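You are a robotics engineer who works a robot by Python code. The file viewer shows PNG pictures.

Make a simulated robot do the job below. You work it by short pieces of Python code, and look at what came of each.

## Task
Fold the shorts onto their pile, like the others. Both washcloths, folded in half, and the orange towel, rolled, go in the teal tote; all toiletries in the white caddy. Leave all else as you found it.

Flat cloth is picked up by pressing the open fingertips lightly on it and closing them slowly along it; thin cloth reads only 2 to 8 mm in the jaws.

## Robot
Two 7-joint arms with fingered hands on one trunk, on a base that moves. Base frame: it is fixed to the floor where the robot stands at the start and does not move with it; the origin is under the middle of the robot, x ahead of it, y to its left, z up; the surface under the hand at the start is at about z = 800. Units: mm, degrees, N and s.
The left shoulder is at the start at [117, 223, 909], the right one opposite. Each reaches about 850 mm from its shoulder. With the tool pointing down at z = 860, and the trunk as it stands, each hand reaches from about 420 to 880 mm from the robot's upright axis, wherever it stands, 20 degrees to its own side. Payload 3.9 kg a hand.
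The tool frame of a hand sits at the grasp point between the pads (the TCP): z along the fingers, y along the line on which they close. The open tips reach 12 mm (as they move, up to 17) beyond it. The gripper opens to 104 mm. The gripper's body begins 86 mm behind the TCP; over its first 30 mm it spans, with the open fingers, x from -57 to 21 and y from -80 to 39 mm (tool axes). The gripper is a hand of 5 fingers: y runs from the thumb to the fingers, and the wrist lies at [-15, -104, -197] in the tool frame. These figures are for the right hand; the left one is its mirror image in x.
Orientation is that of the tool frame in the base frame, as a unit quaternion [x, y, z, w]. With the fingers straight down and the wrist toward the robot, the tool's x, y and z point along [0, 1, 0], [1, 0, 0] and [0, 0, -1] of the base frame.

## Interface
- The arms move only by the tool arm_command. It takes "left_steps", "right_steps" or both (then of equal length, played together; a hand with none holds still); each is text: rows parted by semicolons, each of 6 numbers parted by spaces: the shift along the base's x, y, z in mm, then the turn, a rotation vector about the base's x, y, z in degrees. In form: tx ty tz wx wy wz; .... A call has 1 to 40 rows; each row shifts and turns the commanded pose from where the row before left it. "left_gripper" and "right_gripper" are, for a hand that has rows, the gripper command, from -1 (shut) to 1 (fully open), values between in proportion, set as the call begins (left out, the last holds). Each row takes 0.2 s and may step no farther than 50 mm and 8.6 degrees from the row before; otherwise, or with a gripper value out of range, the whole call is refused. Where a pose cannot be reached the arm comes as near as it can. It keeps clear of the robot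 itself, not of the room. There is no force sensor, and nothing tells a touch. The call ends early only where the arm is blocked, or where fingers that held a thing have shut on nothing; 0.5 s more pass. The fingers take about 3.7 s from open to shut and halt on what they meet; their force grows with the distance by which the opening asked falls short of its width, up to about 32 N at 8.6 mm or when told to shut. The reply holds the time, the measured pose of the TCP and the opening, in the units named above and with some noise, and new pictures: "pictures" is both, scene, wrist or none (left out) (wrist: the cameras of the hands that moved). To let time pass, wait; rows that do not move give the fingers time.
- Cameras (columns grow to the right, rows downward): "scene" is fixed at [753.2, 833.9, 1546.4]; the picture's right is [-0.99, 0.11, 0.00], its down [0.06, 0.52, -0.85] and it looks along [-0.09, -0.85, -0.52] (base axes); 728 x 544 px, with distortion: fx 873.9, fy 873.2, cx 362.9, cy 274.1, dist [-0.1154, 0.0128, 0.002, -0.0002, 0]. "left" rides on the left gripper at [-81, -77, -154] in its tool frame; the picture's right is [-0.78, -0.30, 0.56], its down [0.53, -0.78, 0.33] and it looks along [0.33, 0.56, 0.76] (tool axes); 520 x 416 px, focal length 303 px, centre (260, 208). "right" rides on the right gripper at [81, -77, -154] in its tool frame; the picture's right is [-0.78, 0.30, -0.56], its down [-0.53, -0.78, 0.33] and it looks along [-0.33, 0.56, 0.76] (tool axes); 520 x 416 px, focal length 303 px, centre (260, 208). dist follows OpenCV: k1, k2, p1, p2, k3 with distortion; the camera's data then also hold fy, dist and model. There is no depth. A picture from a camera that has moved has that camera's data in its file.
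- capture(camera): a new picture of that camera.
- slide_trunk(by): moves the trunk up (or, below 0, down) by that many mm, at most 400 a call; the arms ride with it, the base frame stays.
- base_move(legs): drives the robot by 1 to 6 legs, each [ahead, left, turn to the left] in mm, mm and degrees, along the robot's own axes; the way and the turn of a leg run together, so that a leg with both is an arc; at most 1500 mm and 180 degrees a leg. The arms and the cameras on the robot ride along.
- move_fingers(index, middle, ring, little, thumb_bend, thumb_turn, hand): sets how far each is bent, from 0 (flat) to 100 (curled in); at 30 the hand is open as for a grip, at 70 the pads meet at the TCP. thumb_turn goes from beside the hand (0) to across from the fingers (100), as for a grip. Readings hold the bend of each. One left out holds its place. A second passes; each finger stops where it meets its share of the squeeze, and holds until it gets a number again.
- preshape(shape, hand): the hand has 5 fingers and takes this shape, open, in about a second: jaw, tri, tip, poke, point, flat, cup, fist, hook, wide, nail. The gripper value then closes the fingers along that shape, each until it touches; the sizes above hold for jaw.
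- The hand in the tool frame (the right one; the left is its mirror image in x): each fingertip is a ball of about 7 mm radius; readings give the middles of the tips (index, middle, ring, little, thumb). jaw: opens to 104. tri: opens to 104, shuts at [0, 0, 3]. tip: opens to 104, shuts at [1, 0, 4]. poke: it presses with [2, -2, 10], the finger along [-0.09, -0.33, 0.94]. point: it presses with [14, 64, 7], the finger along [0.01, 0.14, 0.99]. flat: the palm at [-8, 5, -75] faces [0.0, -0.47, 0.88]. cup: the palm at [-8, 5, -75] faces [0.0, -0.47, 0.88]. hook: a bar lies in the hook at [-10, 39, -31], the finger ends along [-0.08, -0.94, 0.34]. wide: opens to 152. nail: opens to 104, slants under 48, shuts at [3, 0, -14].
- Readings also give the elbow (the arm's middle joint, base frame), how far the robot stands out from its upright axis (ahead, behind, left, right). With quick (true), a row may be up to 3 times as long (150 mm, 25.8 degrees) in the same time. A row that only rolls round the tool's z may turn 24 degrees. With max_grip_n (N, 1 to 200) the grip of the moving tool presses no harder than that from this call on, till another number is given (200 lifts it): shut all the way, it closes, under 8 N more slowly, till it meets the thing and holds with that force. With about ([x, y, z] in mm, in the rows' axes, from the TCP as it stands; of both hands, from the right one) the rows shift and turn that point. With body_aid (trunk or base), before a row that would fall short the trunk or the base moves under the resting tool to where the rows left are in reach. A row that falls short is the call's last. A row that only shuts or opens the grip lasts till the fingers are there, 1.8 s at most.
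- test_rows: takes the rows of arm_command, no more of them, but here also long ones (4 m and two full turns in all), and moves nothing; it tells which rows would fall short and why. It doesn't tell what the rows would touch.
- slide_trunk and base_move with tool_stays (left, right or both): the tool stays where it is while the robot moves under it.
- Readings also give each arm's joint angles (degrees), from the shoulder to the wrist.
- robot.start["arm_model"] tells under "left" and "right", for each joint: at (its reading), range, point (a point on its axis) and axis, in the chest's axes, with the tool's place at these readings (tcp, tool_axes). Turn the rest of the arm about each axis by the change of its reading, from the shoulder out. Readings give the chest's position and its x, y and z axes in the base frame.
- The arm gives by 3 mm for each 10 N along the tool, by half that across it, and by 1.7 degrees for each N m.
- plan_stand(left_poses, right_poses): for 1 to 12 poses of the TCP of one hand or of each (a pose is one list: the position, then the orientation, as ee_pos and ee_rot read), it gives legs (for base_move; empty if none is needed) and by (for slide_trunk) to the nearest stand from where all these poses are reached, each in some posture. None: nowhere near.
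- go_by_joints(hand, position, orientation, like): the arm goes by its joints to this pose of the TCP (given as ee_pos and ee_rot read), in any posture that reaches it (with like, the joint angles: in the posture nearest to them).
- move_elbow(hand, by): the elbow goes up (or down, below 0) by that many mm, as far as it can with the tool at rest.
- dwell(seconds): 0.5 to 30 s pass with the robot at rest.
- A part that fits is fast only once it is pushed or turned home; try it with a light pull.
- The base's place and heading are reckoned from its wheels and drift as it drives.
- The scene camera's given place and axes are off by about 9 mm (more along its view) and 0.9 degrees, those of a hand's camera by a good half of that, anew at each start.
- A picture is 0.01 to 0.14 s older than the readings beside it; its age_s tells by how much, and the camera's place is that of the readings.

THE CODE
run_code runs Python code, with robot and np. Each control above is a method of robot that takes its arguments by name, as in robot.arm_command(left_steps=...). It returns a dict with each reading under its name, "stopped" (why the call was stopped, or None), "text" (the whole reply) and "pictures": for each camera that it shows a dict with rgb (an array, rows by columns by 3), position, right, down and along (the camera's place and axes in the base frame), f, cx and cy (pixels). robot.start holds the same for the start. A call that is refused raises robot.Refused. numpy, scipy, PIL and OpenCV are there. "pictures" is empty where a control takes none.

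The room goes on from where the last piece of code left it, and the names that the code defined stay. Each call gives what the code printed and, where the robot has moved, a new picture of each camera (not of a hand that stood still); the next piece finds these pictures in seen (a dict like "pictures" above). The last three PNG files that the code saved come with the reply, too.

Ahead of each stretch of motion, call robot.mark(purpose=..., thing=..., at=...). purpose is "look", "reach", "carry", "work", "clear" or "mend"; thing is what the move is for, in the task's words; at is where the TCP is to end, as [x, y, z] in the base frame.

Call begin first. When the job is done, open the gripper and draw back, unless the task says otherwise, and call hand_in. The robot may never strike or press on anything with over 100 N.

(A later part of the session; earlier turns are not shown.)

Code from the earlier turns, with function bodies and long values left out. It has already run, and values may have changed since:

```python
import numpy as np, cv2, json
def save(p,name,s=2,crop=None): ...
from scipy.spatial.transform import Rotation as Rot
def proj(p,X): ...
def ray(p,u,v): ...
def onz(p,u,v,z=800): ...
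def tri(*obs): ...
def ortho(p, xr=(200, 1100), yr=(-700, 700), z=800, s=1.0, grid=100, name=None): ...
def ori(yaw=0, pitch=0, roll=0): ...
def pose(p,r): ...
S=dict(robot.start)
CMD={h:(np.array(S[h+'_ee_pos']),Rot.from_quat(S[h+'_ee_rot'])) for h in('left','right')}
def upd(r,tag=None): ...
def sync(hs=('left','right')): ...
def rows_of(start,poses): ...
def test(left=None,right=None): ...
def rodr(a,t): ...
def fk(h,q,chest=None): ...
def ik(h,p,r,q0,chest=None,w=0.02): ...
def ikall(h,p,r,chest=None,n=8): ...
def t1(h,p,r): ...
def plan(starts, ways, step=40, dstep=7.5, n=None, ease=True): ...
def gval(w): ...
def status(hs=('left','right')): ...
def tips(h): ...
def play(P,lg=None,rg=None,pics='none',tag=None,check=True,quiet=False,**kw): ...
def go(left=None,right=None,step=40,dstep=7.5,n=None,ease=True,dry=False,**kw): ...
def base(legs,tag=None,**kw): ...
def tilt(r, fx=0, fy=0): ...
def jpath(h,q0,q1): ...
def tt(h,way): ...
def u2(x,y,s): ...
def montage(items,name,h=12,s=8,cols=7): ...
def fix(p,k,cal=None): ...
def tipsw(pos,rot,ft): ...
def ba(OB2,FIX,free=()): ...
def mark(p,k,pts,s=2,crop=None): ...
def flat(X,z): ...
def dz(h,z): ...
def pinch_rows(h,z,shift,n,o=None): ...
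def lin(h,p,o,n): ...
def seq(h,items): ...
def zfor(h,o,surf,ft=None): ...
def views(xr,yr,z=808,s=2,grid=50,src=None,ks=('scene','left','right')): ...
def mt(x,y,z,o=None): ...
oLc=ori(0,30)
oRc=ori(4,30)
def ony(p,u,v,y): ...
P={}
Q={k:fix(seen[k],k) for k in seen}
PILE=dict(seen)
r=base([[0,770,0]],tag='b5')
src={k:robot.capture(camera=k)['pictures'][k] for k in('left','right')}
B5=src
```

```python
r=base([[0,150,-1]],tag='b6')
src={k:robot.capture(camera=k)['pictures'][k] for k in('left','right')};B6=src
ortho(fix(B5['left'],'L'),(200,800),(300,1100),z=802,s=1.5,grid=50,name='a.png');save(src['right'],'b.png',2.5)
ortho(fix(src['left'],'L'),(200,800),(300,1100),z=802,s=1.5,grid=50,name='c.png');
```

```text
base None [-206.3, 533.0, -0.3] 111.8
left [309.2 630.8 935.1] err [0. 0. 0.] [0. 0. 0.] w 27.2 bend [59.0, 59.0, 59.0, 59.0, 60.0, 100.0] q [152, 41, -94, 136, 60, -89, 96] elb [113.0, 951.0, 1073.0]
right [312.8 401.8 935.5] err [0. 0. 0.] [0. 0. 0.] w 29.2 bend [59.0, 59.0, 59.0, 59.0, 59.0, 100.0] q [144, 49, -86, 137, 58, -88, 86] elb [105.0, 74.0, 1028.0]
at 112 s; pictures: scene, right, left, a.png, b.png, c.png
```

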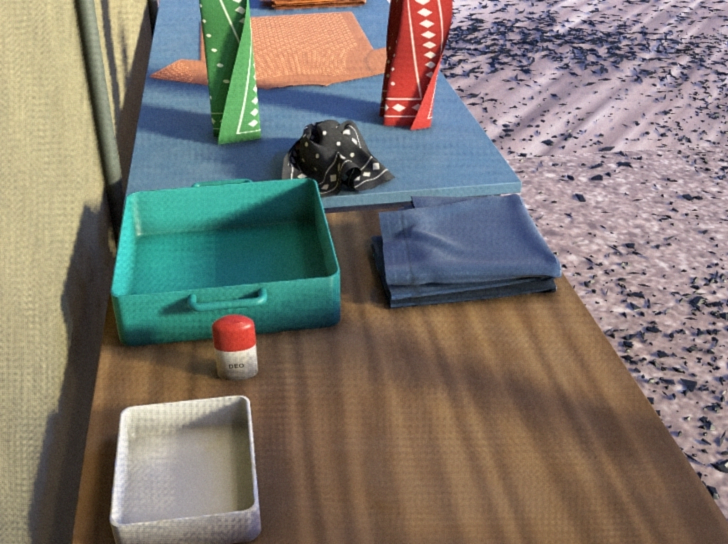

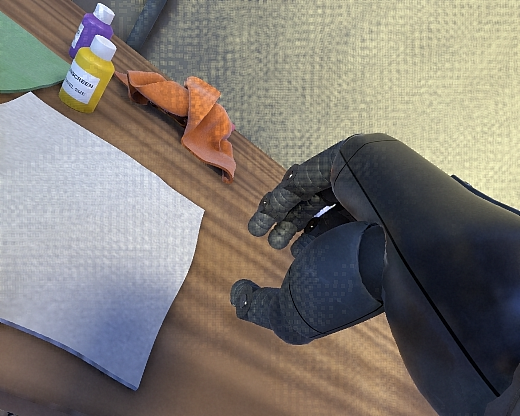

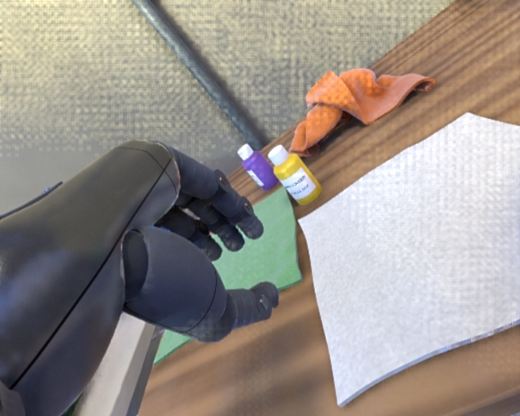

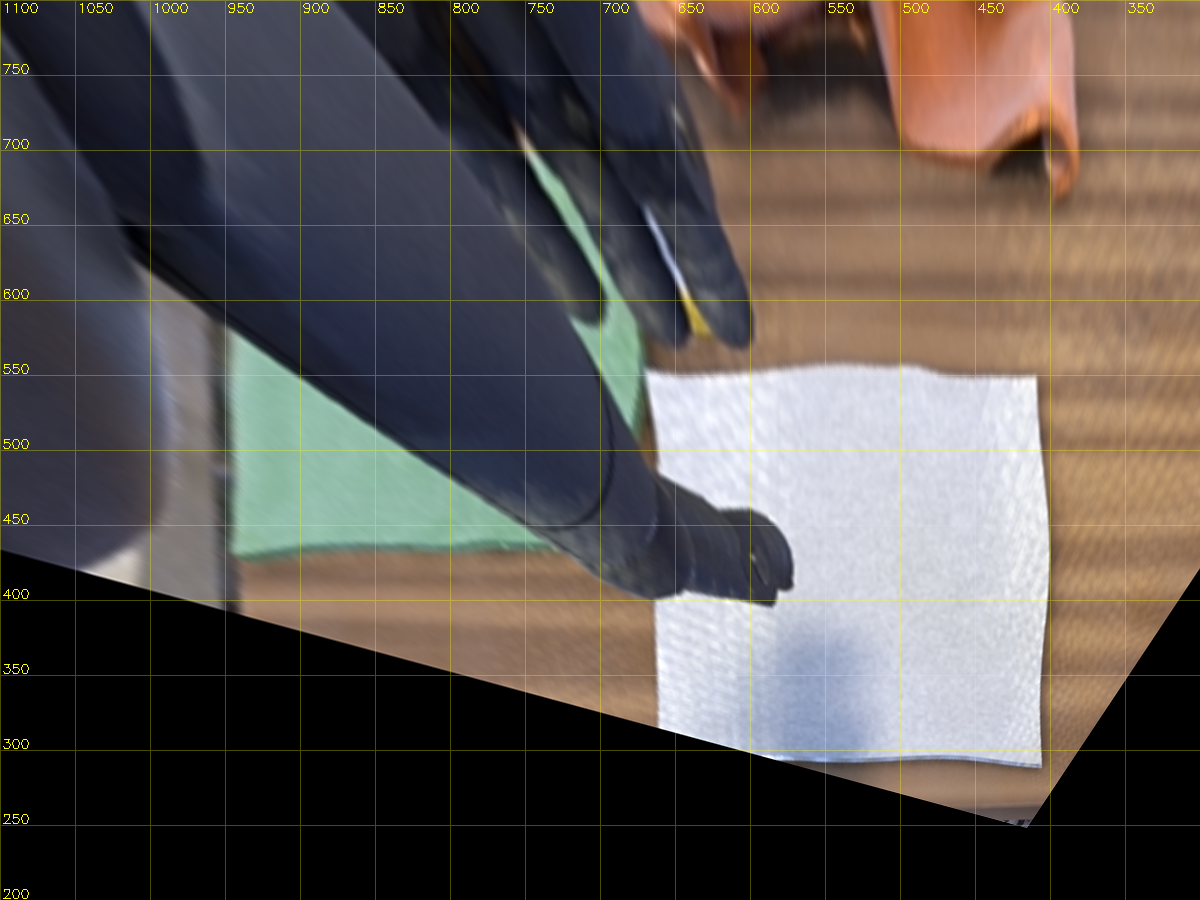

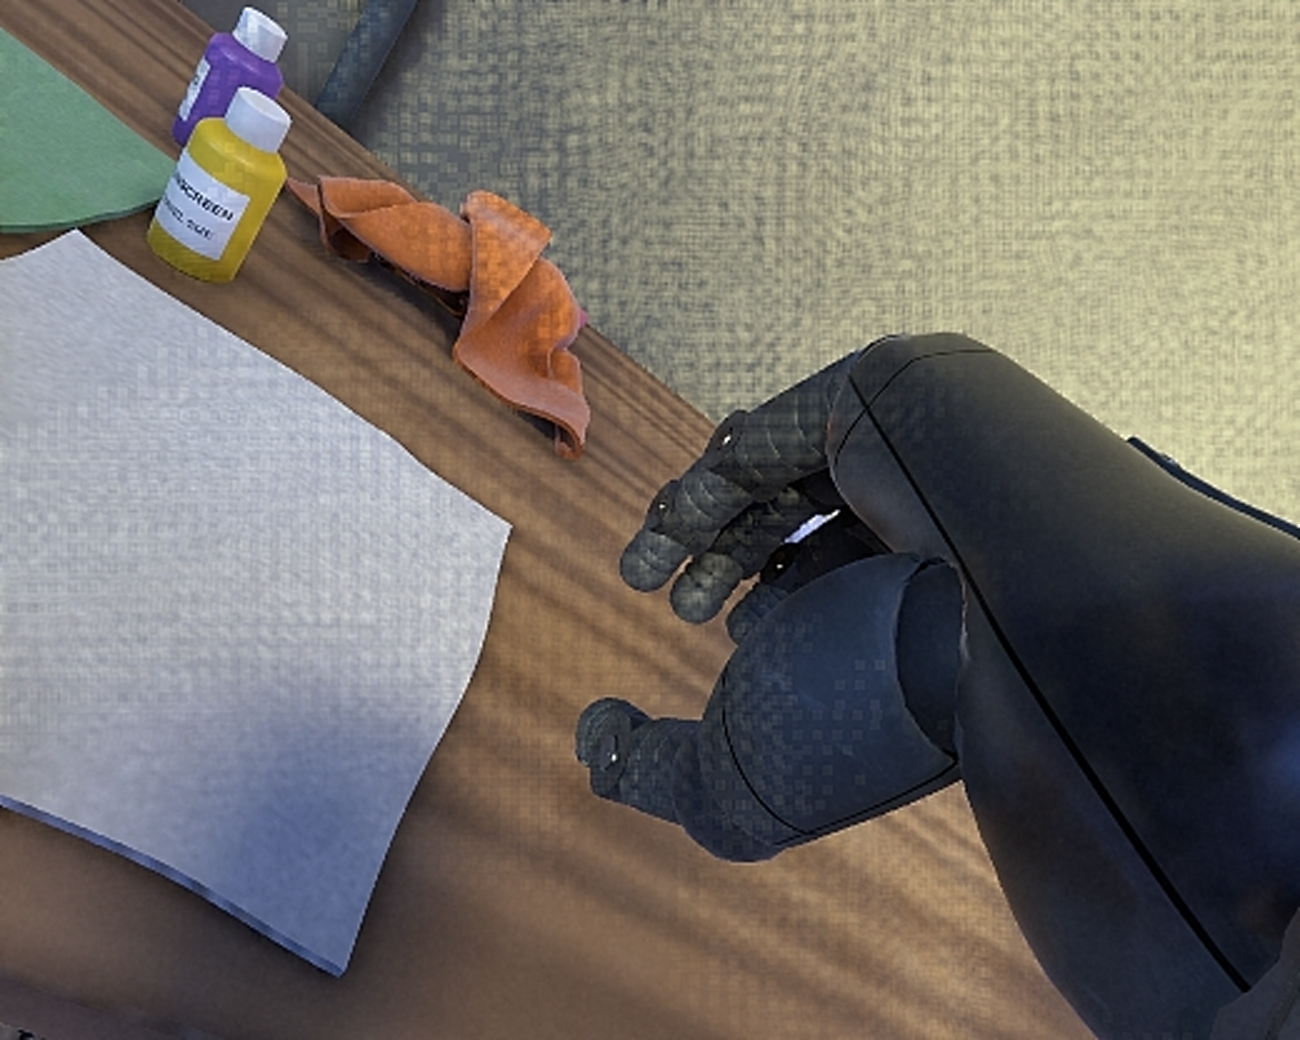

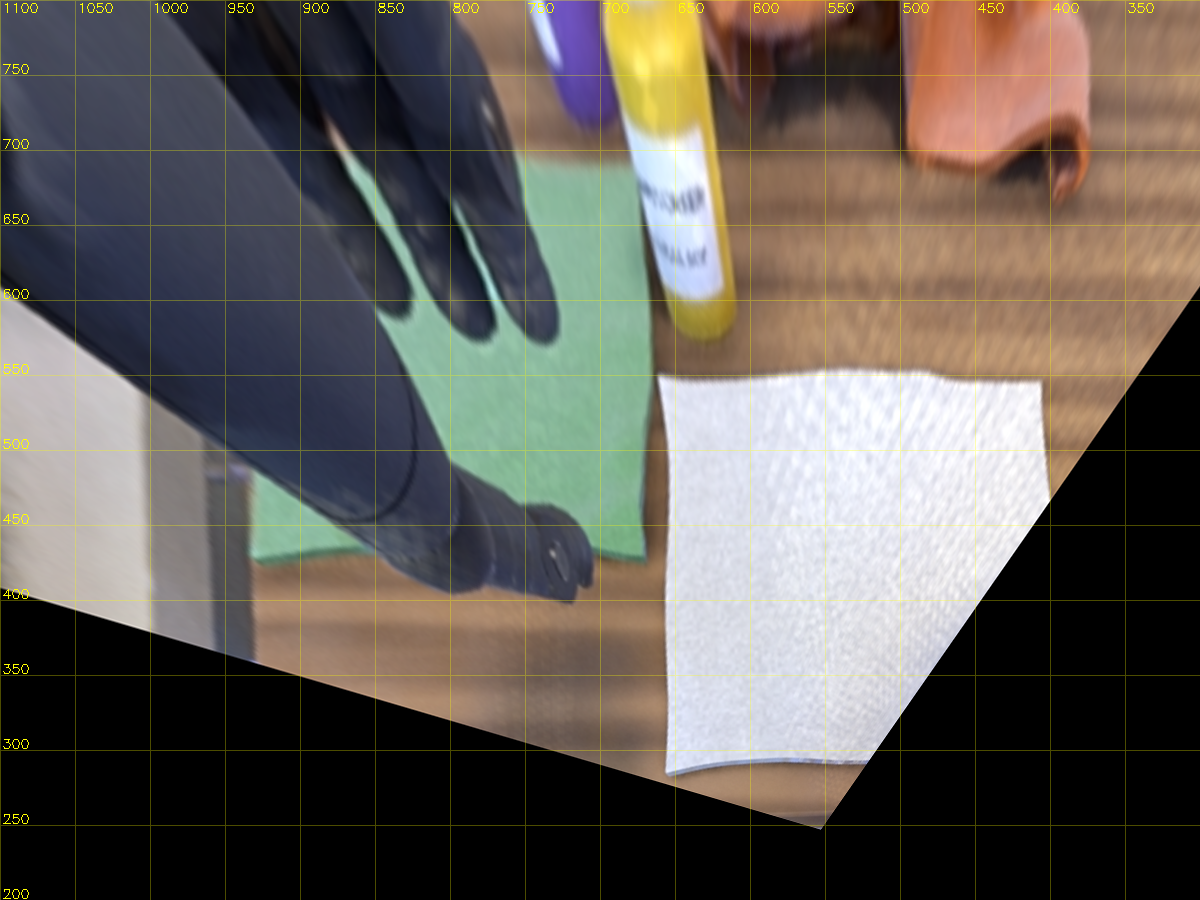

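```python
SCq=fix(seen['scene'],'S');SCEMPTY=seen['scene']
b=onz(SCq,338,324,800);print('bottom near-left',b.round(), 'far-left',onz(SCq,123,345,800).round())
print('rim',ony(SCq,336,276,b[1]).round())
zr=ony(SCq,336,276,b[1])[2]
for uv in [(338,275),(112,295),(125,192),(317,178)]: print(onz(SCq,*uv,zr).round())
ortho(SCq,(600,1050),(-620,260),z=zr,s=1.5,grid=50,name='a.png');ortho(SCq,(600,1050),(-620,260),z=802,s=1.5,grid=50,name='b.png');
print(tri((SCq,112,295),(fix(PILE['left'],'L'),251,116),(fix(PILE['right'],'R'),109,17)))
print(tri((SCq,317,178),(fix(PILE['left'],'L'),431,25),(fix(PILE['right'],'R'),272,157)))
```

```text
bottom near-left [ 677. -230.  800.] far-left [ 995. -214.  800.]
rim [ 678. -230.  885.]
[ 675. -232.  885.]
[ 998. -218.  885.]
[1020. -551.  885.]
[ 685. -561.  885.]
(array([ 970.1, -176.2,  879.5]), [34.4, 41.4, 70.4])
(array([ 684.7, -552.3,  887.4]), [1.6, 6.3, 4.9])
at 112 s; pictures: a.png, b.png
```

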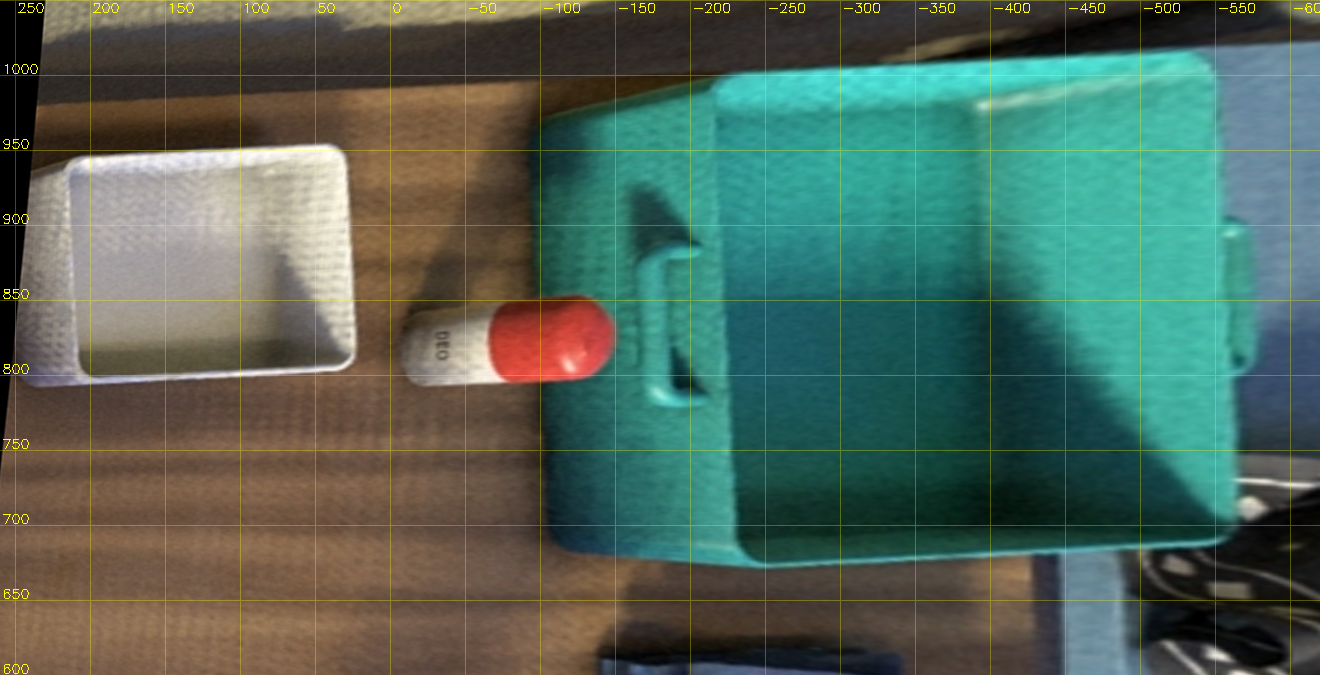

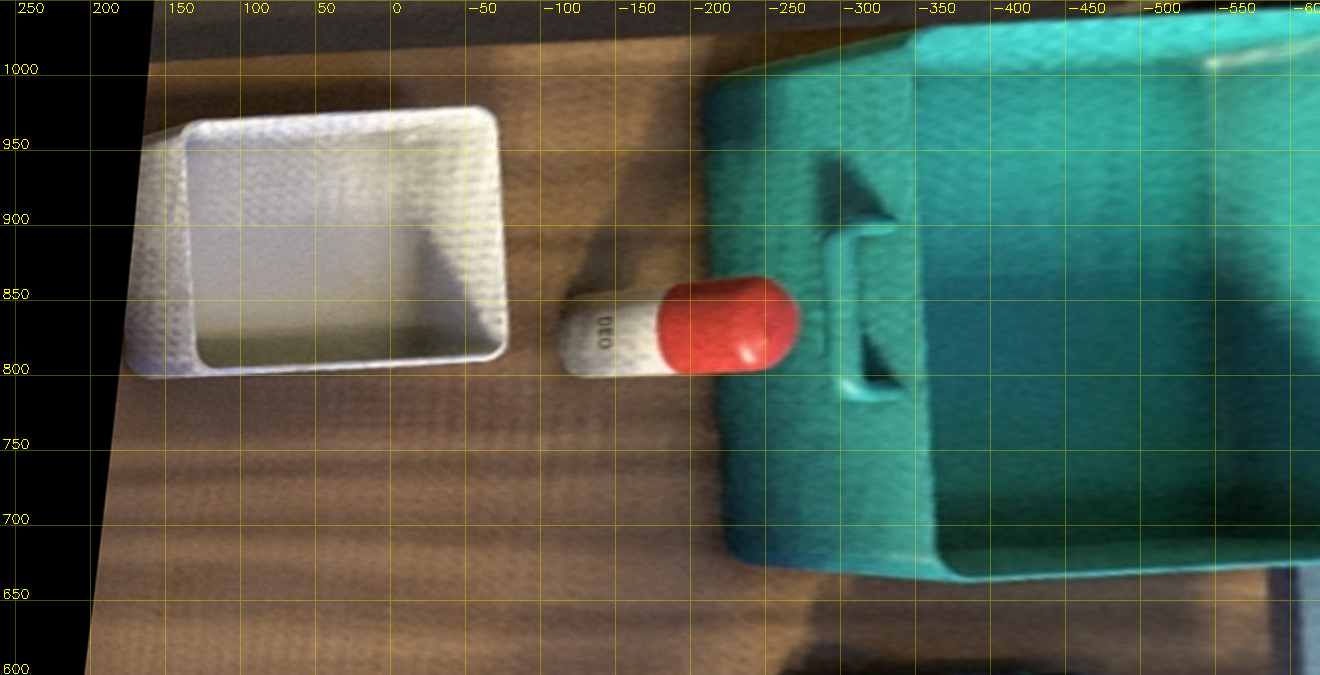

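```python
oL=ori(-15,-1);oR=ori(15,-0.5)
robot.mark(purpose='reach',thing='white washcloth',at=[415,616,812])
r=go(left=[((400,618,880),ori(-12,8)),((415,616,826),oL)],right=[((400,440,880),ori(12,8)),((415,446,826),oR)],step=25,lg=50,rg=50,pics='wrist')
views((250,600),(370,700),z=803,s=2.5,src=dict(r['pictures']),ks=('left','right'))
print(tips('left').round(1),tips('right').round(1))
```

```text
t 113.8 rows 8
left [414.5 615.1 825.9] err [-0.5 -0.9 -0.1] [0.1 0.1 0. ] w 49.2 bend [51.0, 51.0, 51.0, 51.0, 51.0, 100.0] q [136, 34, -99, 100, 81, -69, 55] elb [172.0, 921.0, 1014.0]
right [414.9 445.1 825.9] err [-0.1 -0.9 -0.1] [-0.2 -0.1  0.1] w 48.4 bend [51.0, 51.0, 51.0, 51.0, 53.0, 100.0] q [130, 35, -91, 101, 77, -73, 54] elb [177.0, 137.0, 990.0]
left [317. 554. 979.]
right [321. 500. 976.]
[[443.1 601.3 821.2]
 [448.1 617.3 820.6]
 [453.7 633.7 825.7]
 [458.9 646.9 837.6]
 [383.5 623.  823.8]] [[444.  458.8 821.7]
 [449.1 442.5 821.6]
 [452.8 427.2 825.9]
 [458.5 412.1 837.7]
 [383.6 436.6 823.3]]
at 114 s; pictures: scene, right, left, a.png, b.png
```

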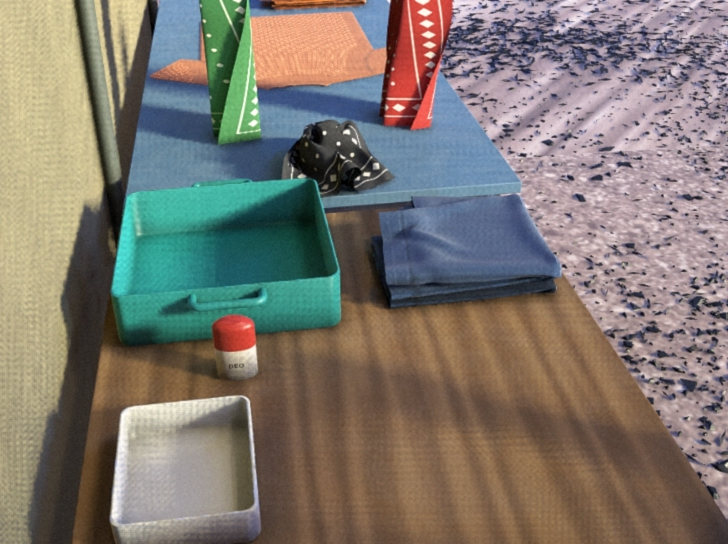

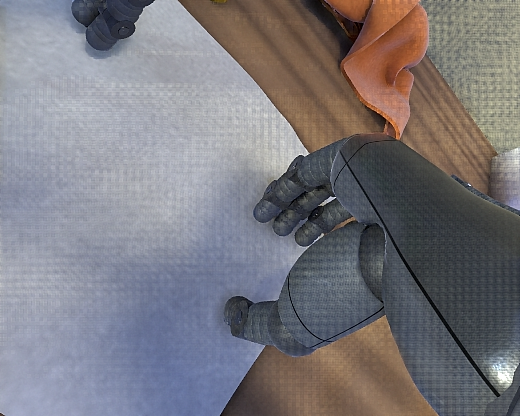

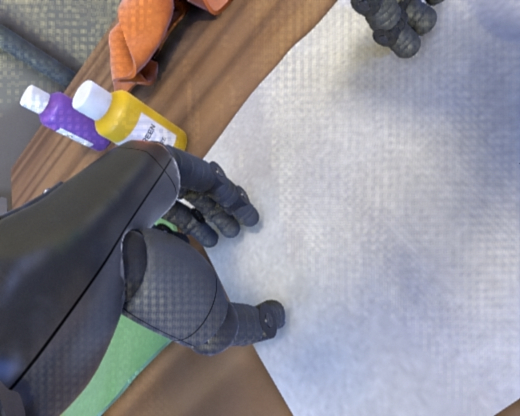

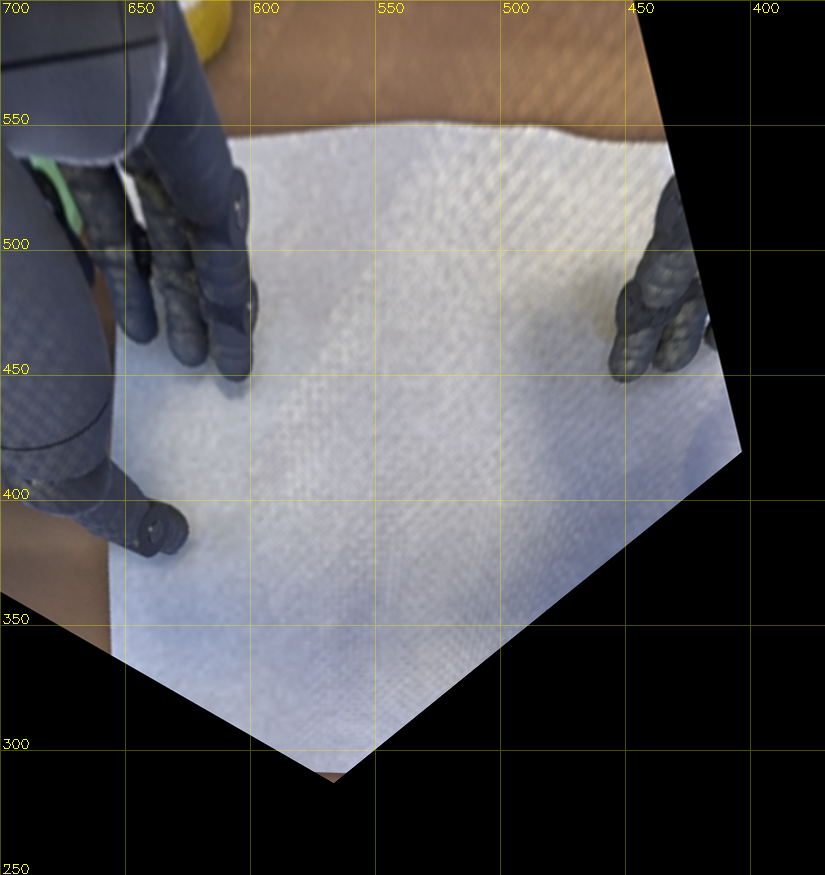

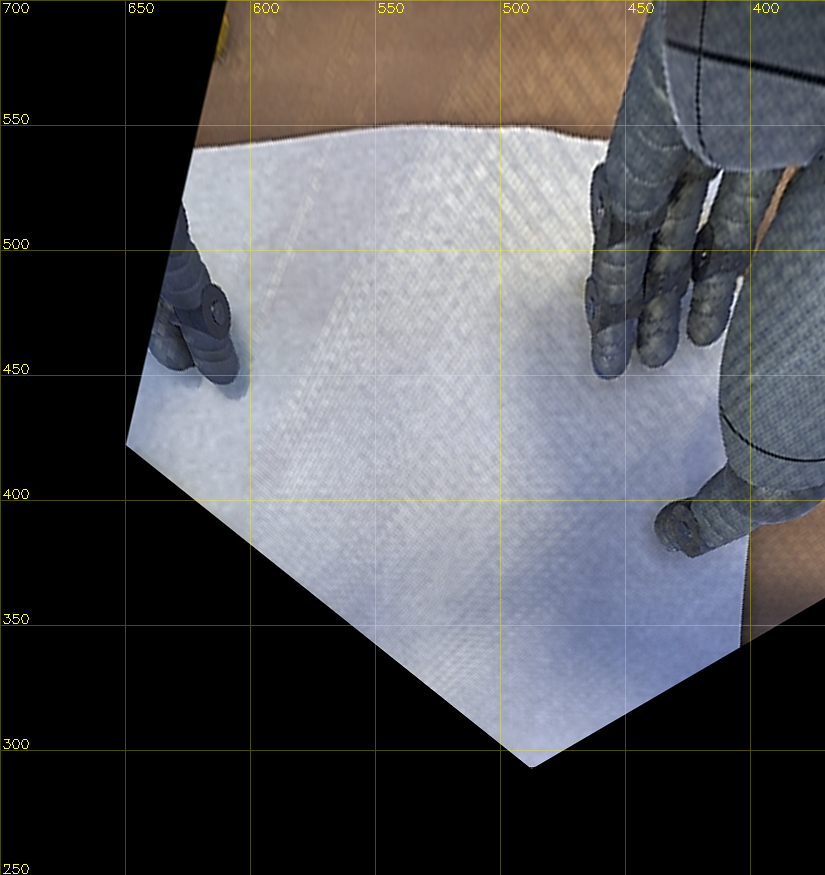

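```python
oL=ori(-15,-1.5);oR=ori(15,-1)
r=go(left=[((417.5,613.5,811),oL)],right=[((417.5,443.5,811),oR)],n=2,ease=False)
r=play({'left':pinch_rows('left',811,(0,0),10),'right':pinch_rows('right',811,(0,0),10)},lg=0,rg=0,pics='wrist')
print(S['left_fingertips'],S['right_fingertips'])
```

```text
t 114.7 rows 2
left [417.1 613.3 814.7] err [-0.4 -0.2  3.7] [-0.1 -0.3  0. ] w 49.2 bend [52.0, 52.0, 51.0, 51.0, 51.0, 100.0] q [134, 34, -99, 100, 79, -68, 56] elb [176.0, 920.0, 1008.0]
right [416.9 443.9 814.1] err [-0.6  0.4  3.1] [ 0.1 -0.4  0.1] w 48.8 bend [51.0, 52.0, 51.0, 51.0, 52.0, 100.0] q [129, 35, -92, 101, 75, -72, 54] elb [179.0, 136.0, 982.0]
t 119.1 rows 10
left [416.5 611.4 815.8] err [-1.  -2.1  4.8] [-0.4 -0.1 -0.1] w 0.0 bend [68.0, 71.0, 72.0, 72.0, 71.0, 100.0] q [134, 34, -99, 100, 80, -68, 55] elb [177.0, 918.0, 1008.0]
right [417.1 444.  816.3] err [-0.4  0.5  5.3] [ 0.2 -0.3  0.1] w 0.0 bend [67.0, 70.0, 72.0, 72.0, 68.0, 100.0] q [129, 35, -91, 100, 76, -72, 54] elb [179.0, 136.0, 983.0]
[[-7.0, 5.0, 5.4], [13.0, 5.1, 2.8], [28.1, 0.3, -0.1], [41.7, 1.9, -12.3], [-1.2, -7.8, 2.8]] [[7.0, 5.0, 4.0], [-6.9, 6.1, 5.2], [-28.0, -0.7, 0.2], [-43.3, 2.5, -11.9], [1.7, -9.8, 3.2]]
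at 119 s; pictures: scene, right, left
```

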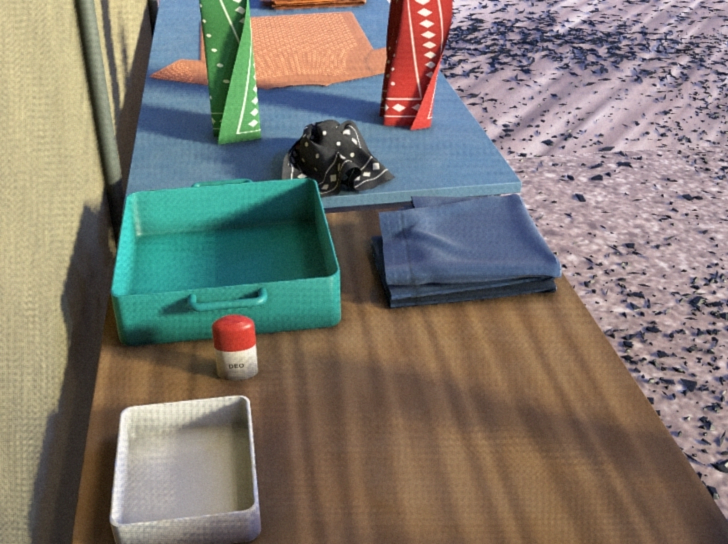

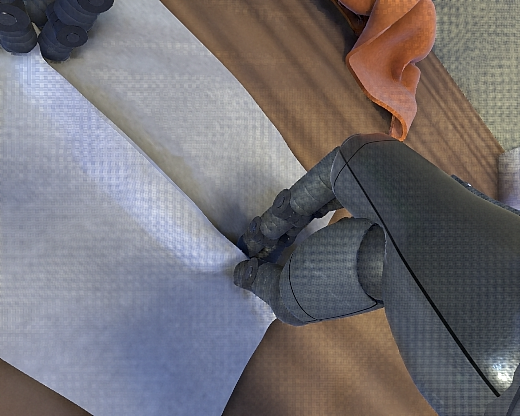

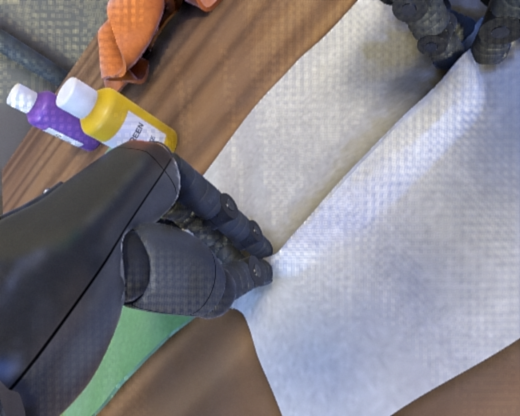

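```python
def pair(c,pitch,yaw=0,half=85,toe=15):
    c=np.array(c,float);Z=Rot.from_euler('z',yaw,degrees=True);d=Z.apply([0,half,0])
    return (c+d,Z*tilt(ori(-toe),pitch)),(c-d,Z*tilt(ori(toe),pitch))
def two(lst,**kw):
    a=[pair(*x,**kw) for x in lst];return [x[0] for x in a],[x[1] for x in a]
Dv=np.array([231,-913,0])
up=[((420,528.5,880),5),((480,528.5,1020),22)]
into=[(np.array(p)-Dv,pt,2) for p,pt in [((820,-384,1020),28),((905,-382,935),28),((815,-385,828),20)]]
test(*two(up+into))
robot.mark(purpose='carry',thing='white washcloth',at=[815,-300,828])
Lw,Rw=two(up);r=go(left=Lw,right=Rw,step=30,pics='wrist')
```

```text
every row is in reach
left fingertips at the last pose, as now bent (base frame): [[586.0, 604.0, 824.0], [590.0, 624.0, 828.0], [587.0, 640.0, 830.0], [588.0, 653.0, 844.0], [575.0, 613.0, 822.0]]
right fingertips at the last pose, as now bent (base frame): [[591.0, 451.0, 824.0], [596.0, 438.0, 826.0], [594.0, 416.0, 830.0], [596.0, 402.0, 844.0], [577.0, 441.0, 821.0]]
t 122.1 rows 9
left [ 480.1  612.3 1019.3] err [ 0.1 -1.2 -0.7] [ 0.1  0.2 -0.2] w 0.0 bend [63.0, 69.0, 72.0, 72.0, 70.0, 100.0] q [147, 29, -93, 86, 75, -67, 46] elb [154.0, 896.0, 1075.0]
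right [ 479.8  443.2 1020.1] err [-0.2 -0.3  0.1] [-0.1 -0.   0.2] w 0.0 bend [66.0, 68.0, 72.0, 72.0, 68.0, 100.0] q [143, 30, -86, 86, 72, -71, 44] elb [163.0, 163.0, 1057.0]
at 123 s; pictures: scene, right, left
```

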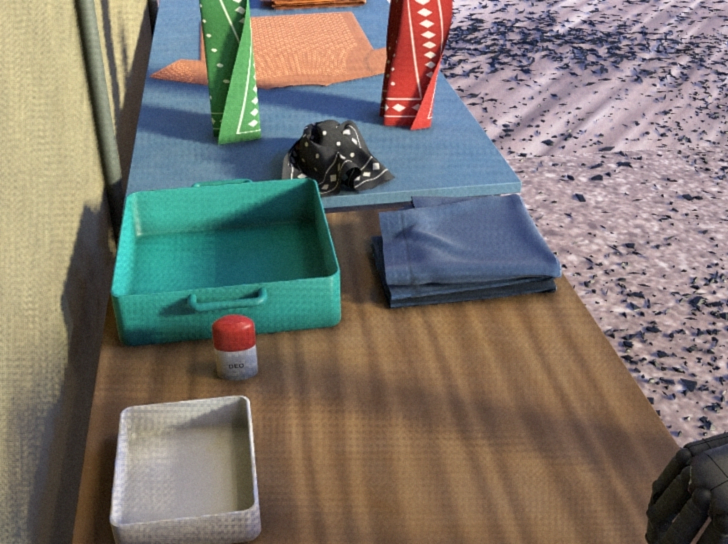

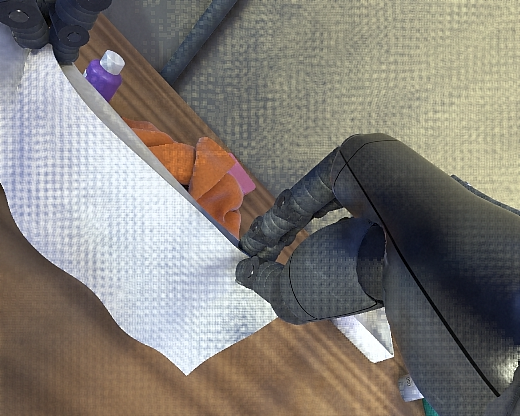

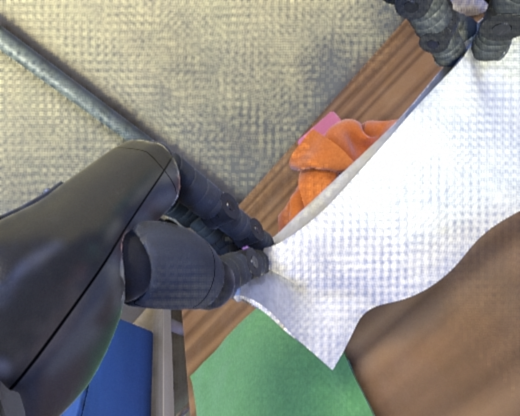

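```python
print([onz(SCq,405,128,z).round() for z in (840,900,950)])
print(tri((SCq,220,143),(fix(PILE['right'],'R'),466,191)))
r=base([[231,-913,0]],tag='b7')
save(r['pictures']['scene'],'c.png',4,(90,20,420,350))
```

```text
[array([ 478., -878.,  840.]), array([ 501., -734.,  900.]), array([ 520., -613.,  950.])]
(array([ 817.7, -872.6,  962.2]), [131.3, 131.3])
base None [30.9, -381.5, -0.3] 128.4
left [ 718.3 -305.4 1018.6] err [0. 0. 0.] [0. 0. 0.] w 0.0 bend [63.0, 69.0, 72.0, 72.0, 70.0, 100.0] q [147, 29, -93, 86, 75, -67, 46] elb [393.0, -19.0, 1075.0]
right [ 717.1 -474.5 1019.3] err [0. 0. 0.] [0. 0. 0.] w 0.0 bend [66.0, 68.0, 72.0, 72.0, 68.0, 100.0] q [143, 30, -86, 86, 72, -71, 44] elb [399.0, -752.0, 1057.0]
at 129 s; pictures: scene, right, left, c.png
```

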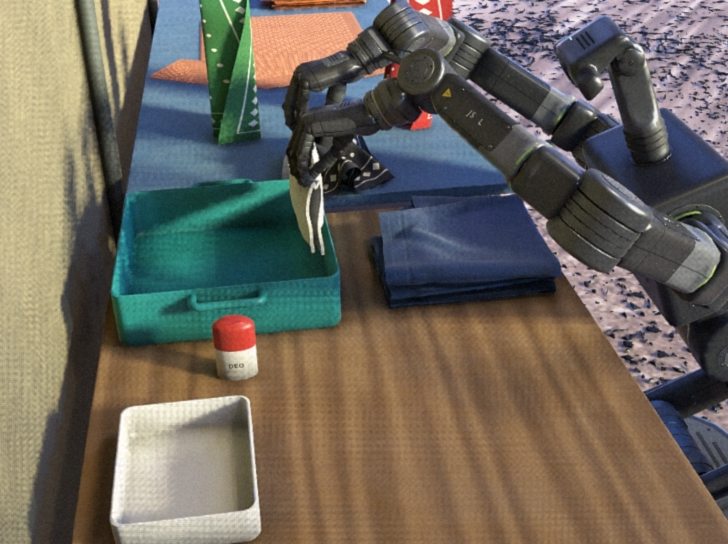

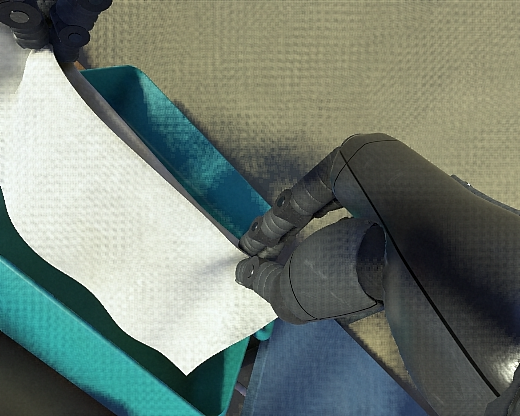

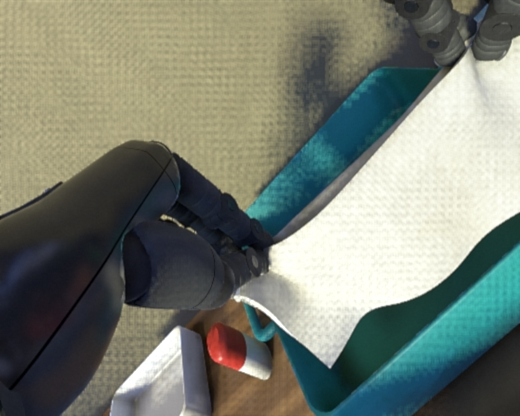

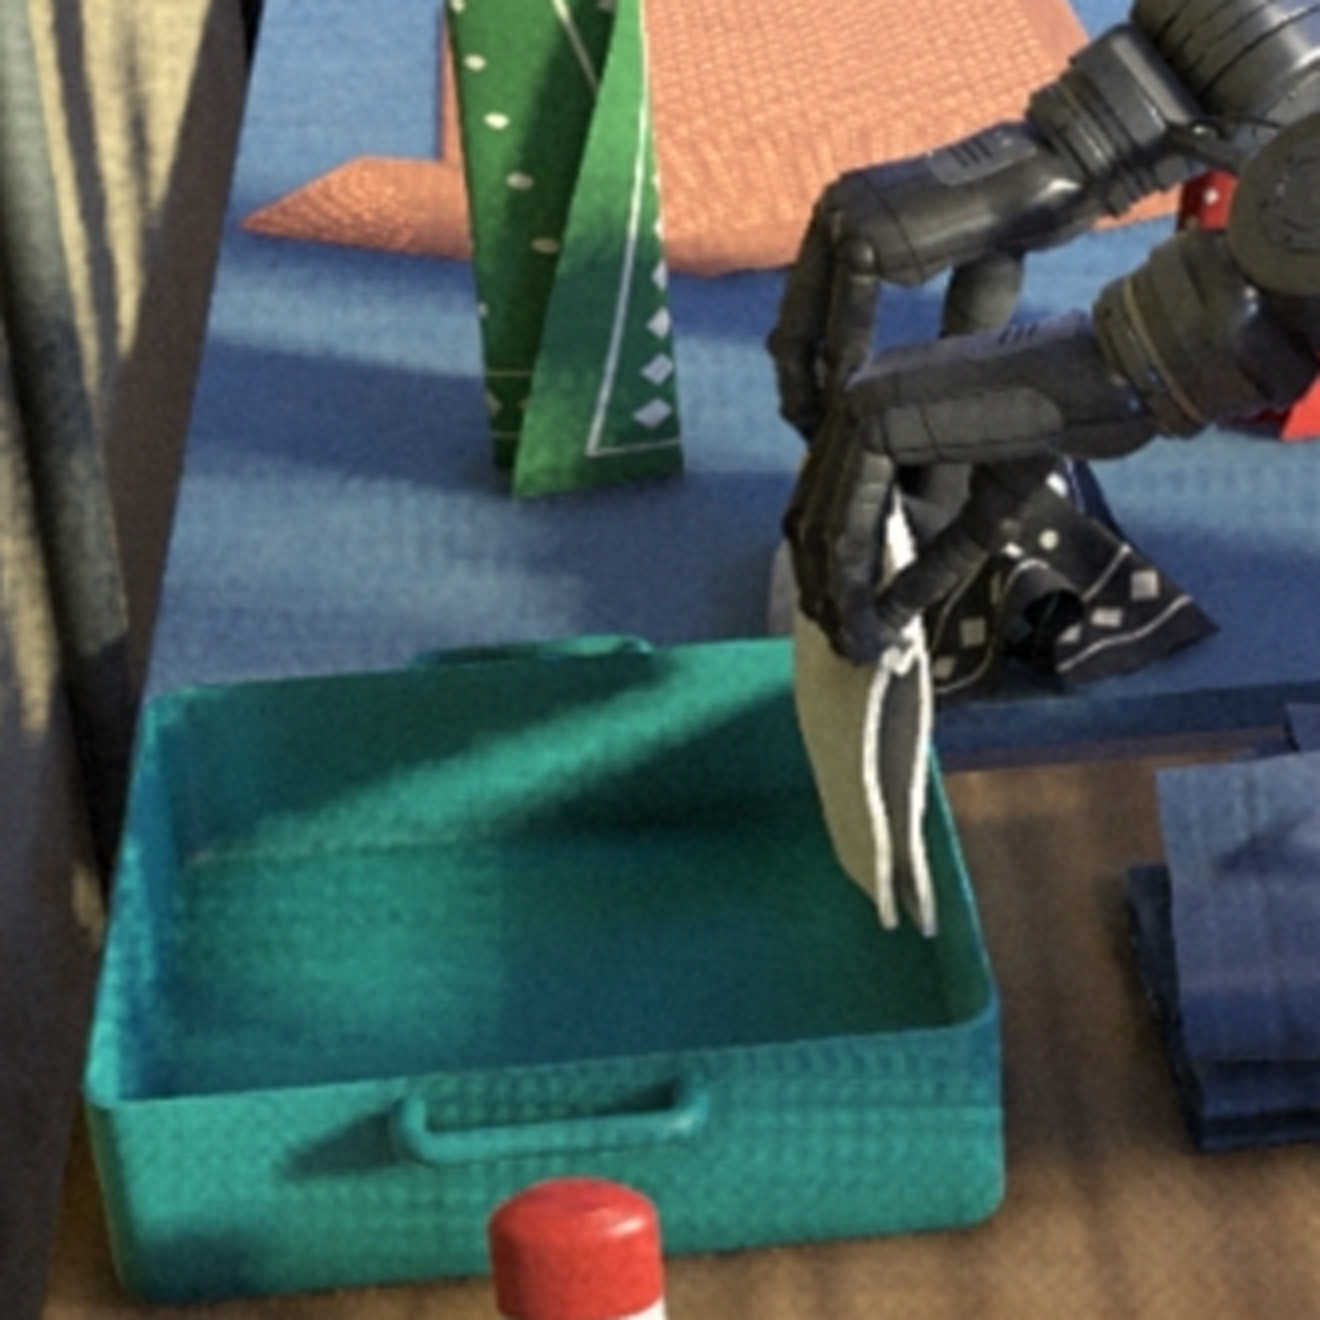

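```python
views((620,1060),(-620,-150),z=889,s=2,ks=('left','right'))
```

```text
left [ 568. -363. 1122.]
right [ 573. -417. 1124.]
at 129 s; pictures: a.png, b.png
```

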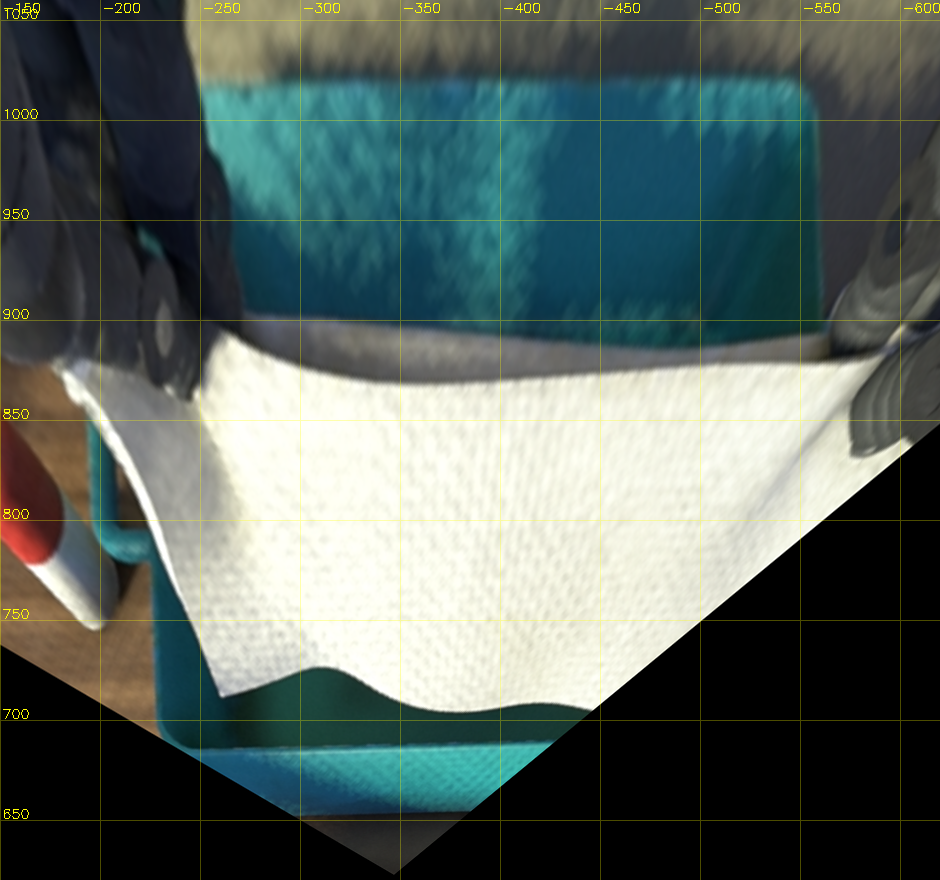

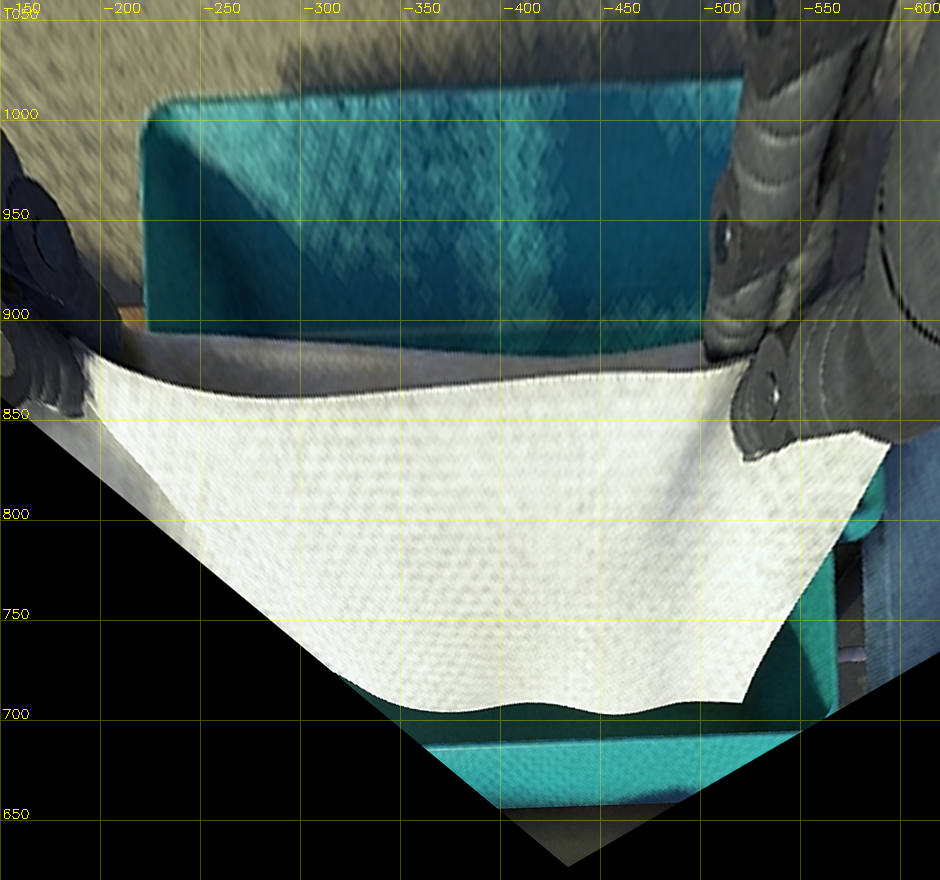

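```python
into=[((820,-393,1010),28,1.5),((925,-392,950),30,1.5),((928,-392,925),30,1.5),((868,-394,868),24,1.5),((816,-395,828),17,1.5)]
Lw,Rw=two(into);r=go(left=Lw,right=Rw,step=26,pics='both')
save(r['pictures']['scene'],'c.png',4,(90,80,420,350))
```

```text
t 134.3 rows 17
left [ 813.3 -308.   828.8] err [-0.5  2.   0.8] [ 0.1 -0.2 -0. ] w 0.0 bend [63.0, 69.0, 72.0, 72.0, 70.0, 100.0] q [128, 23, -100, 74, 63, -52, 50] elb [448.0, -51.0, 987.0]
right [ 817.4 -477.5  828.4] err [-0.8  2.5  0.4] [-0.1 -0.3 -0.1] w 0.0 bend [66.0, 70.0, 72.0, 72.0, 69.0, 100.0] q [122, 26, -91, 73, 62, -53, 40] elb [445.0, -730.0, 959.0]
at 134 s; pictures: scene, right, left, c.png
```

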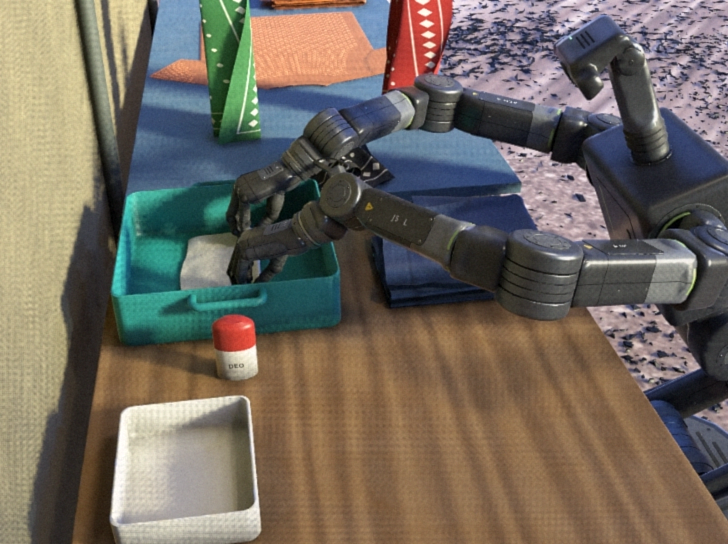

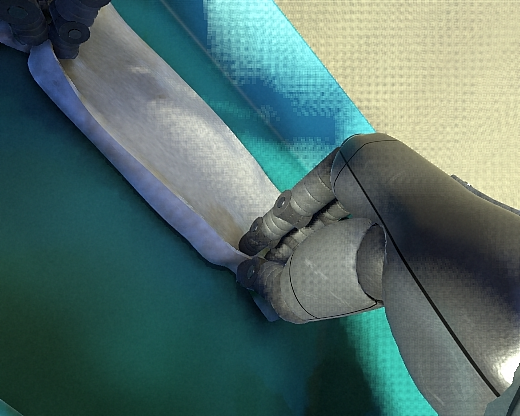

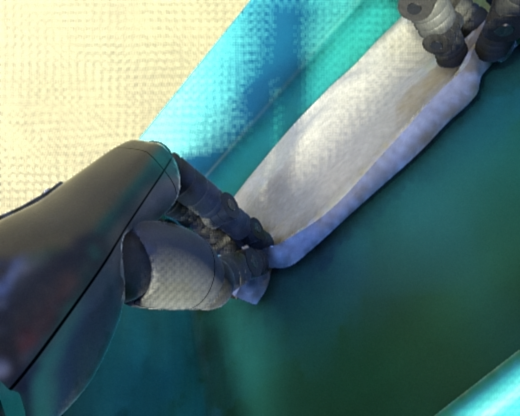

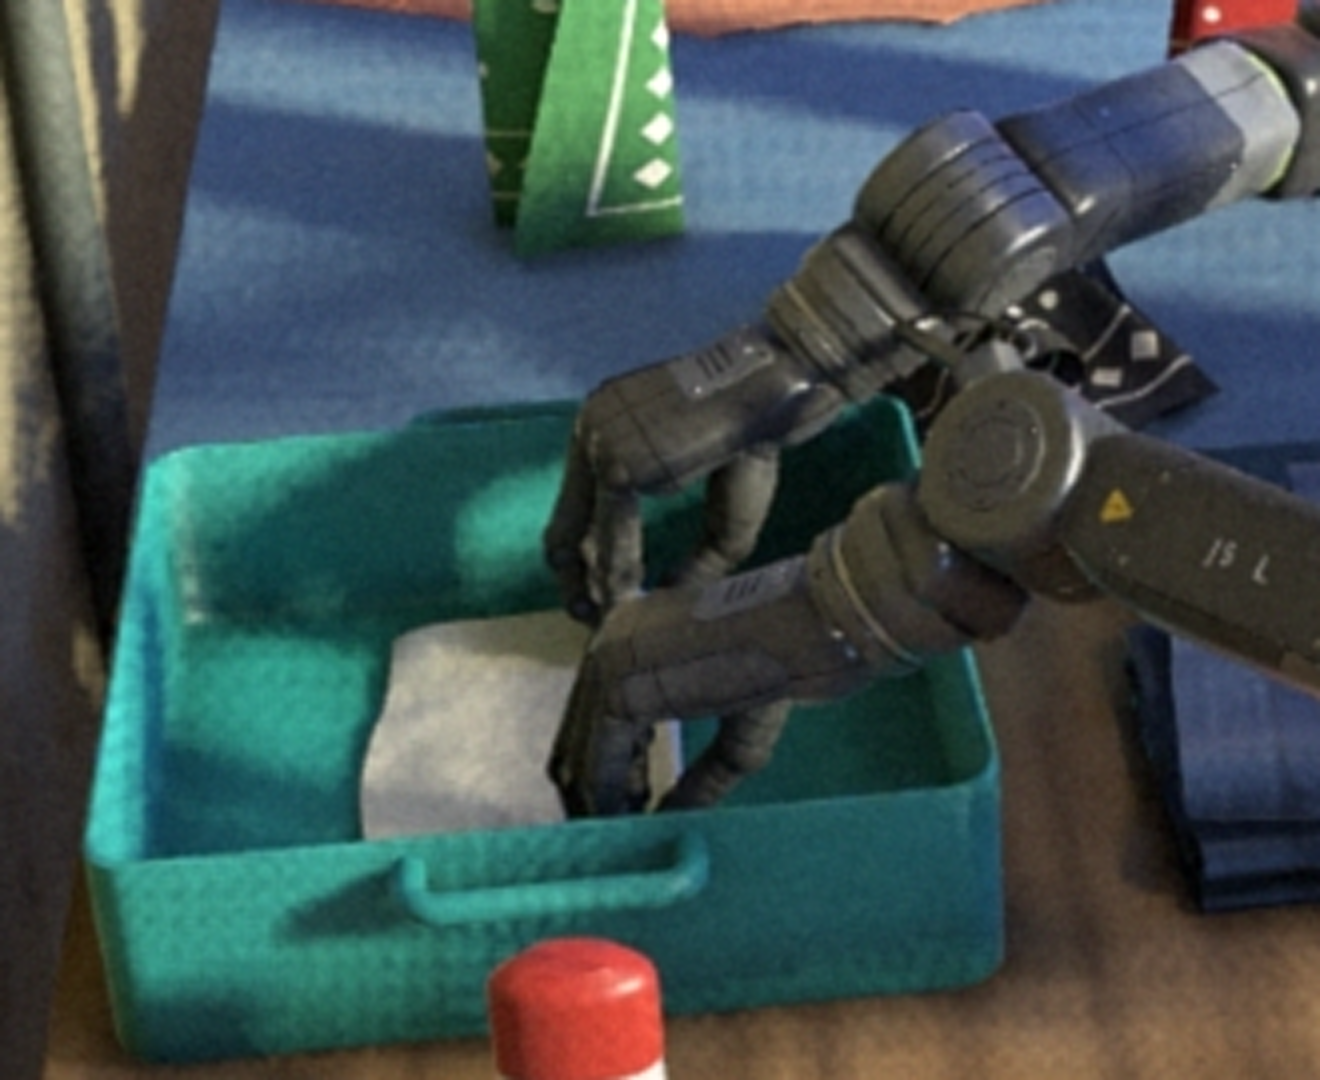

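```python
robot.mark(purpose='clear',thing='white washcloth',at=[730,-310,990])
def release(up=((-3,0,5,4),(-14,0,30,2),(-30,0,110,2),(-85,0,160,2))):
    P={}
    for h in('left','right'):
        p,o=CMD[h];P[h]=seq(h,[(p+np.array(u[:3]),o,u[3]) for u in up])
    return play(P,lg=30,rg=30,pics='both')
r=release()
views((650,1030),(-600,-190),z=808,s=2,src=dict(r['pictures']))
```

```text
t 137.6 rows 10
left [ 727.4 -308.1  990.4] err [-1.4  1.9  2.4] [ 0.1 -0.   0.1] w 31.6 bend [58.0, 58.0, 59.0, 58.0, 58.0, 100.0] q [144, 27, -93, 82, 76, -69, 46] elb [405.0, -32.0, 1067.0]
right [ 730.6 -477.6  990. ] err [-2.6  2.4  2. ] [-0.2  0.  -0.1] w 30.4 bend [59.0, 59.0, 58.0, 58.0, 58.0, 100.0] q [139, 29, -86, 82, 75, -70, 39] elb [408.0, -749.0, 1043.0]
scene [ 750.  841. 1555.]
left [ 589. -372. 1106.]
right [ 595. -426. 1106.]
at 138 s; pictures: scene, right, left, a.png, b.png, c.png
```

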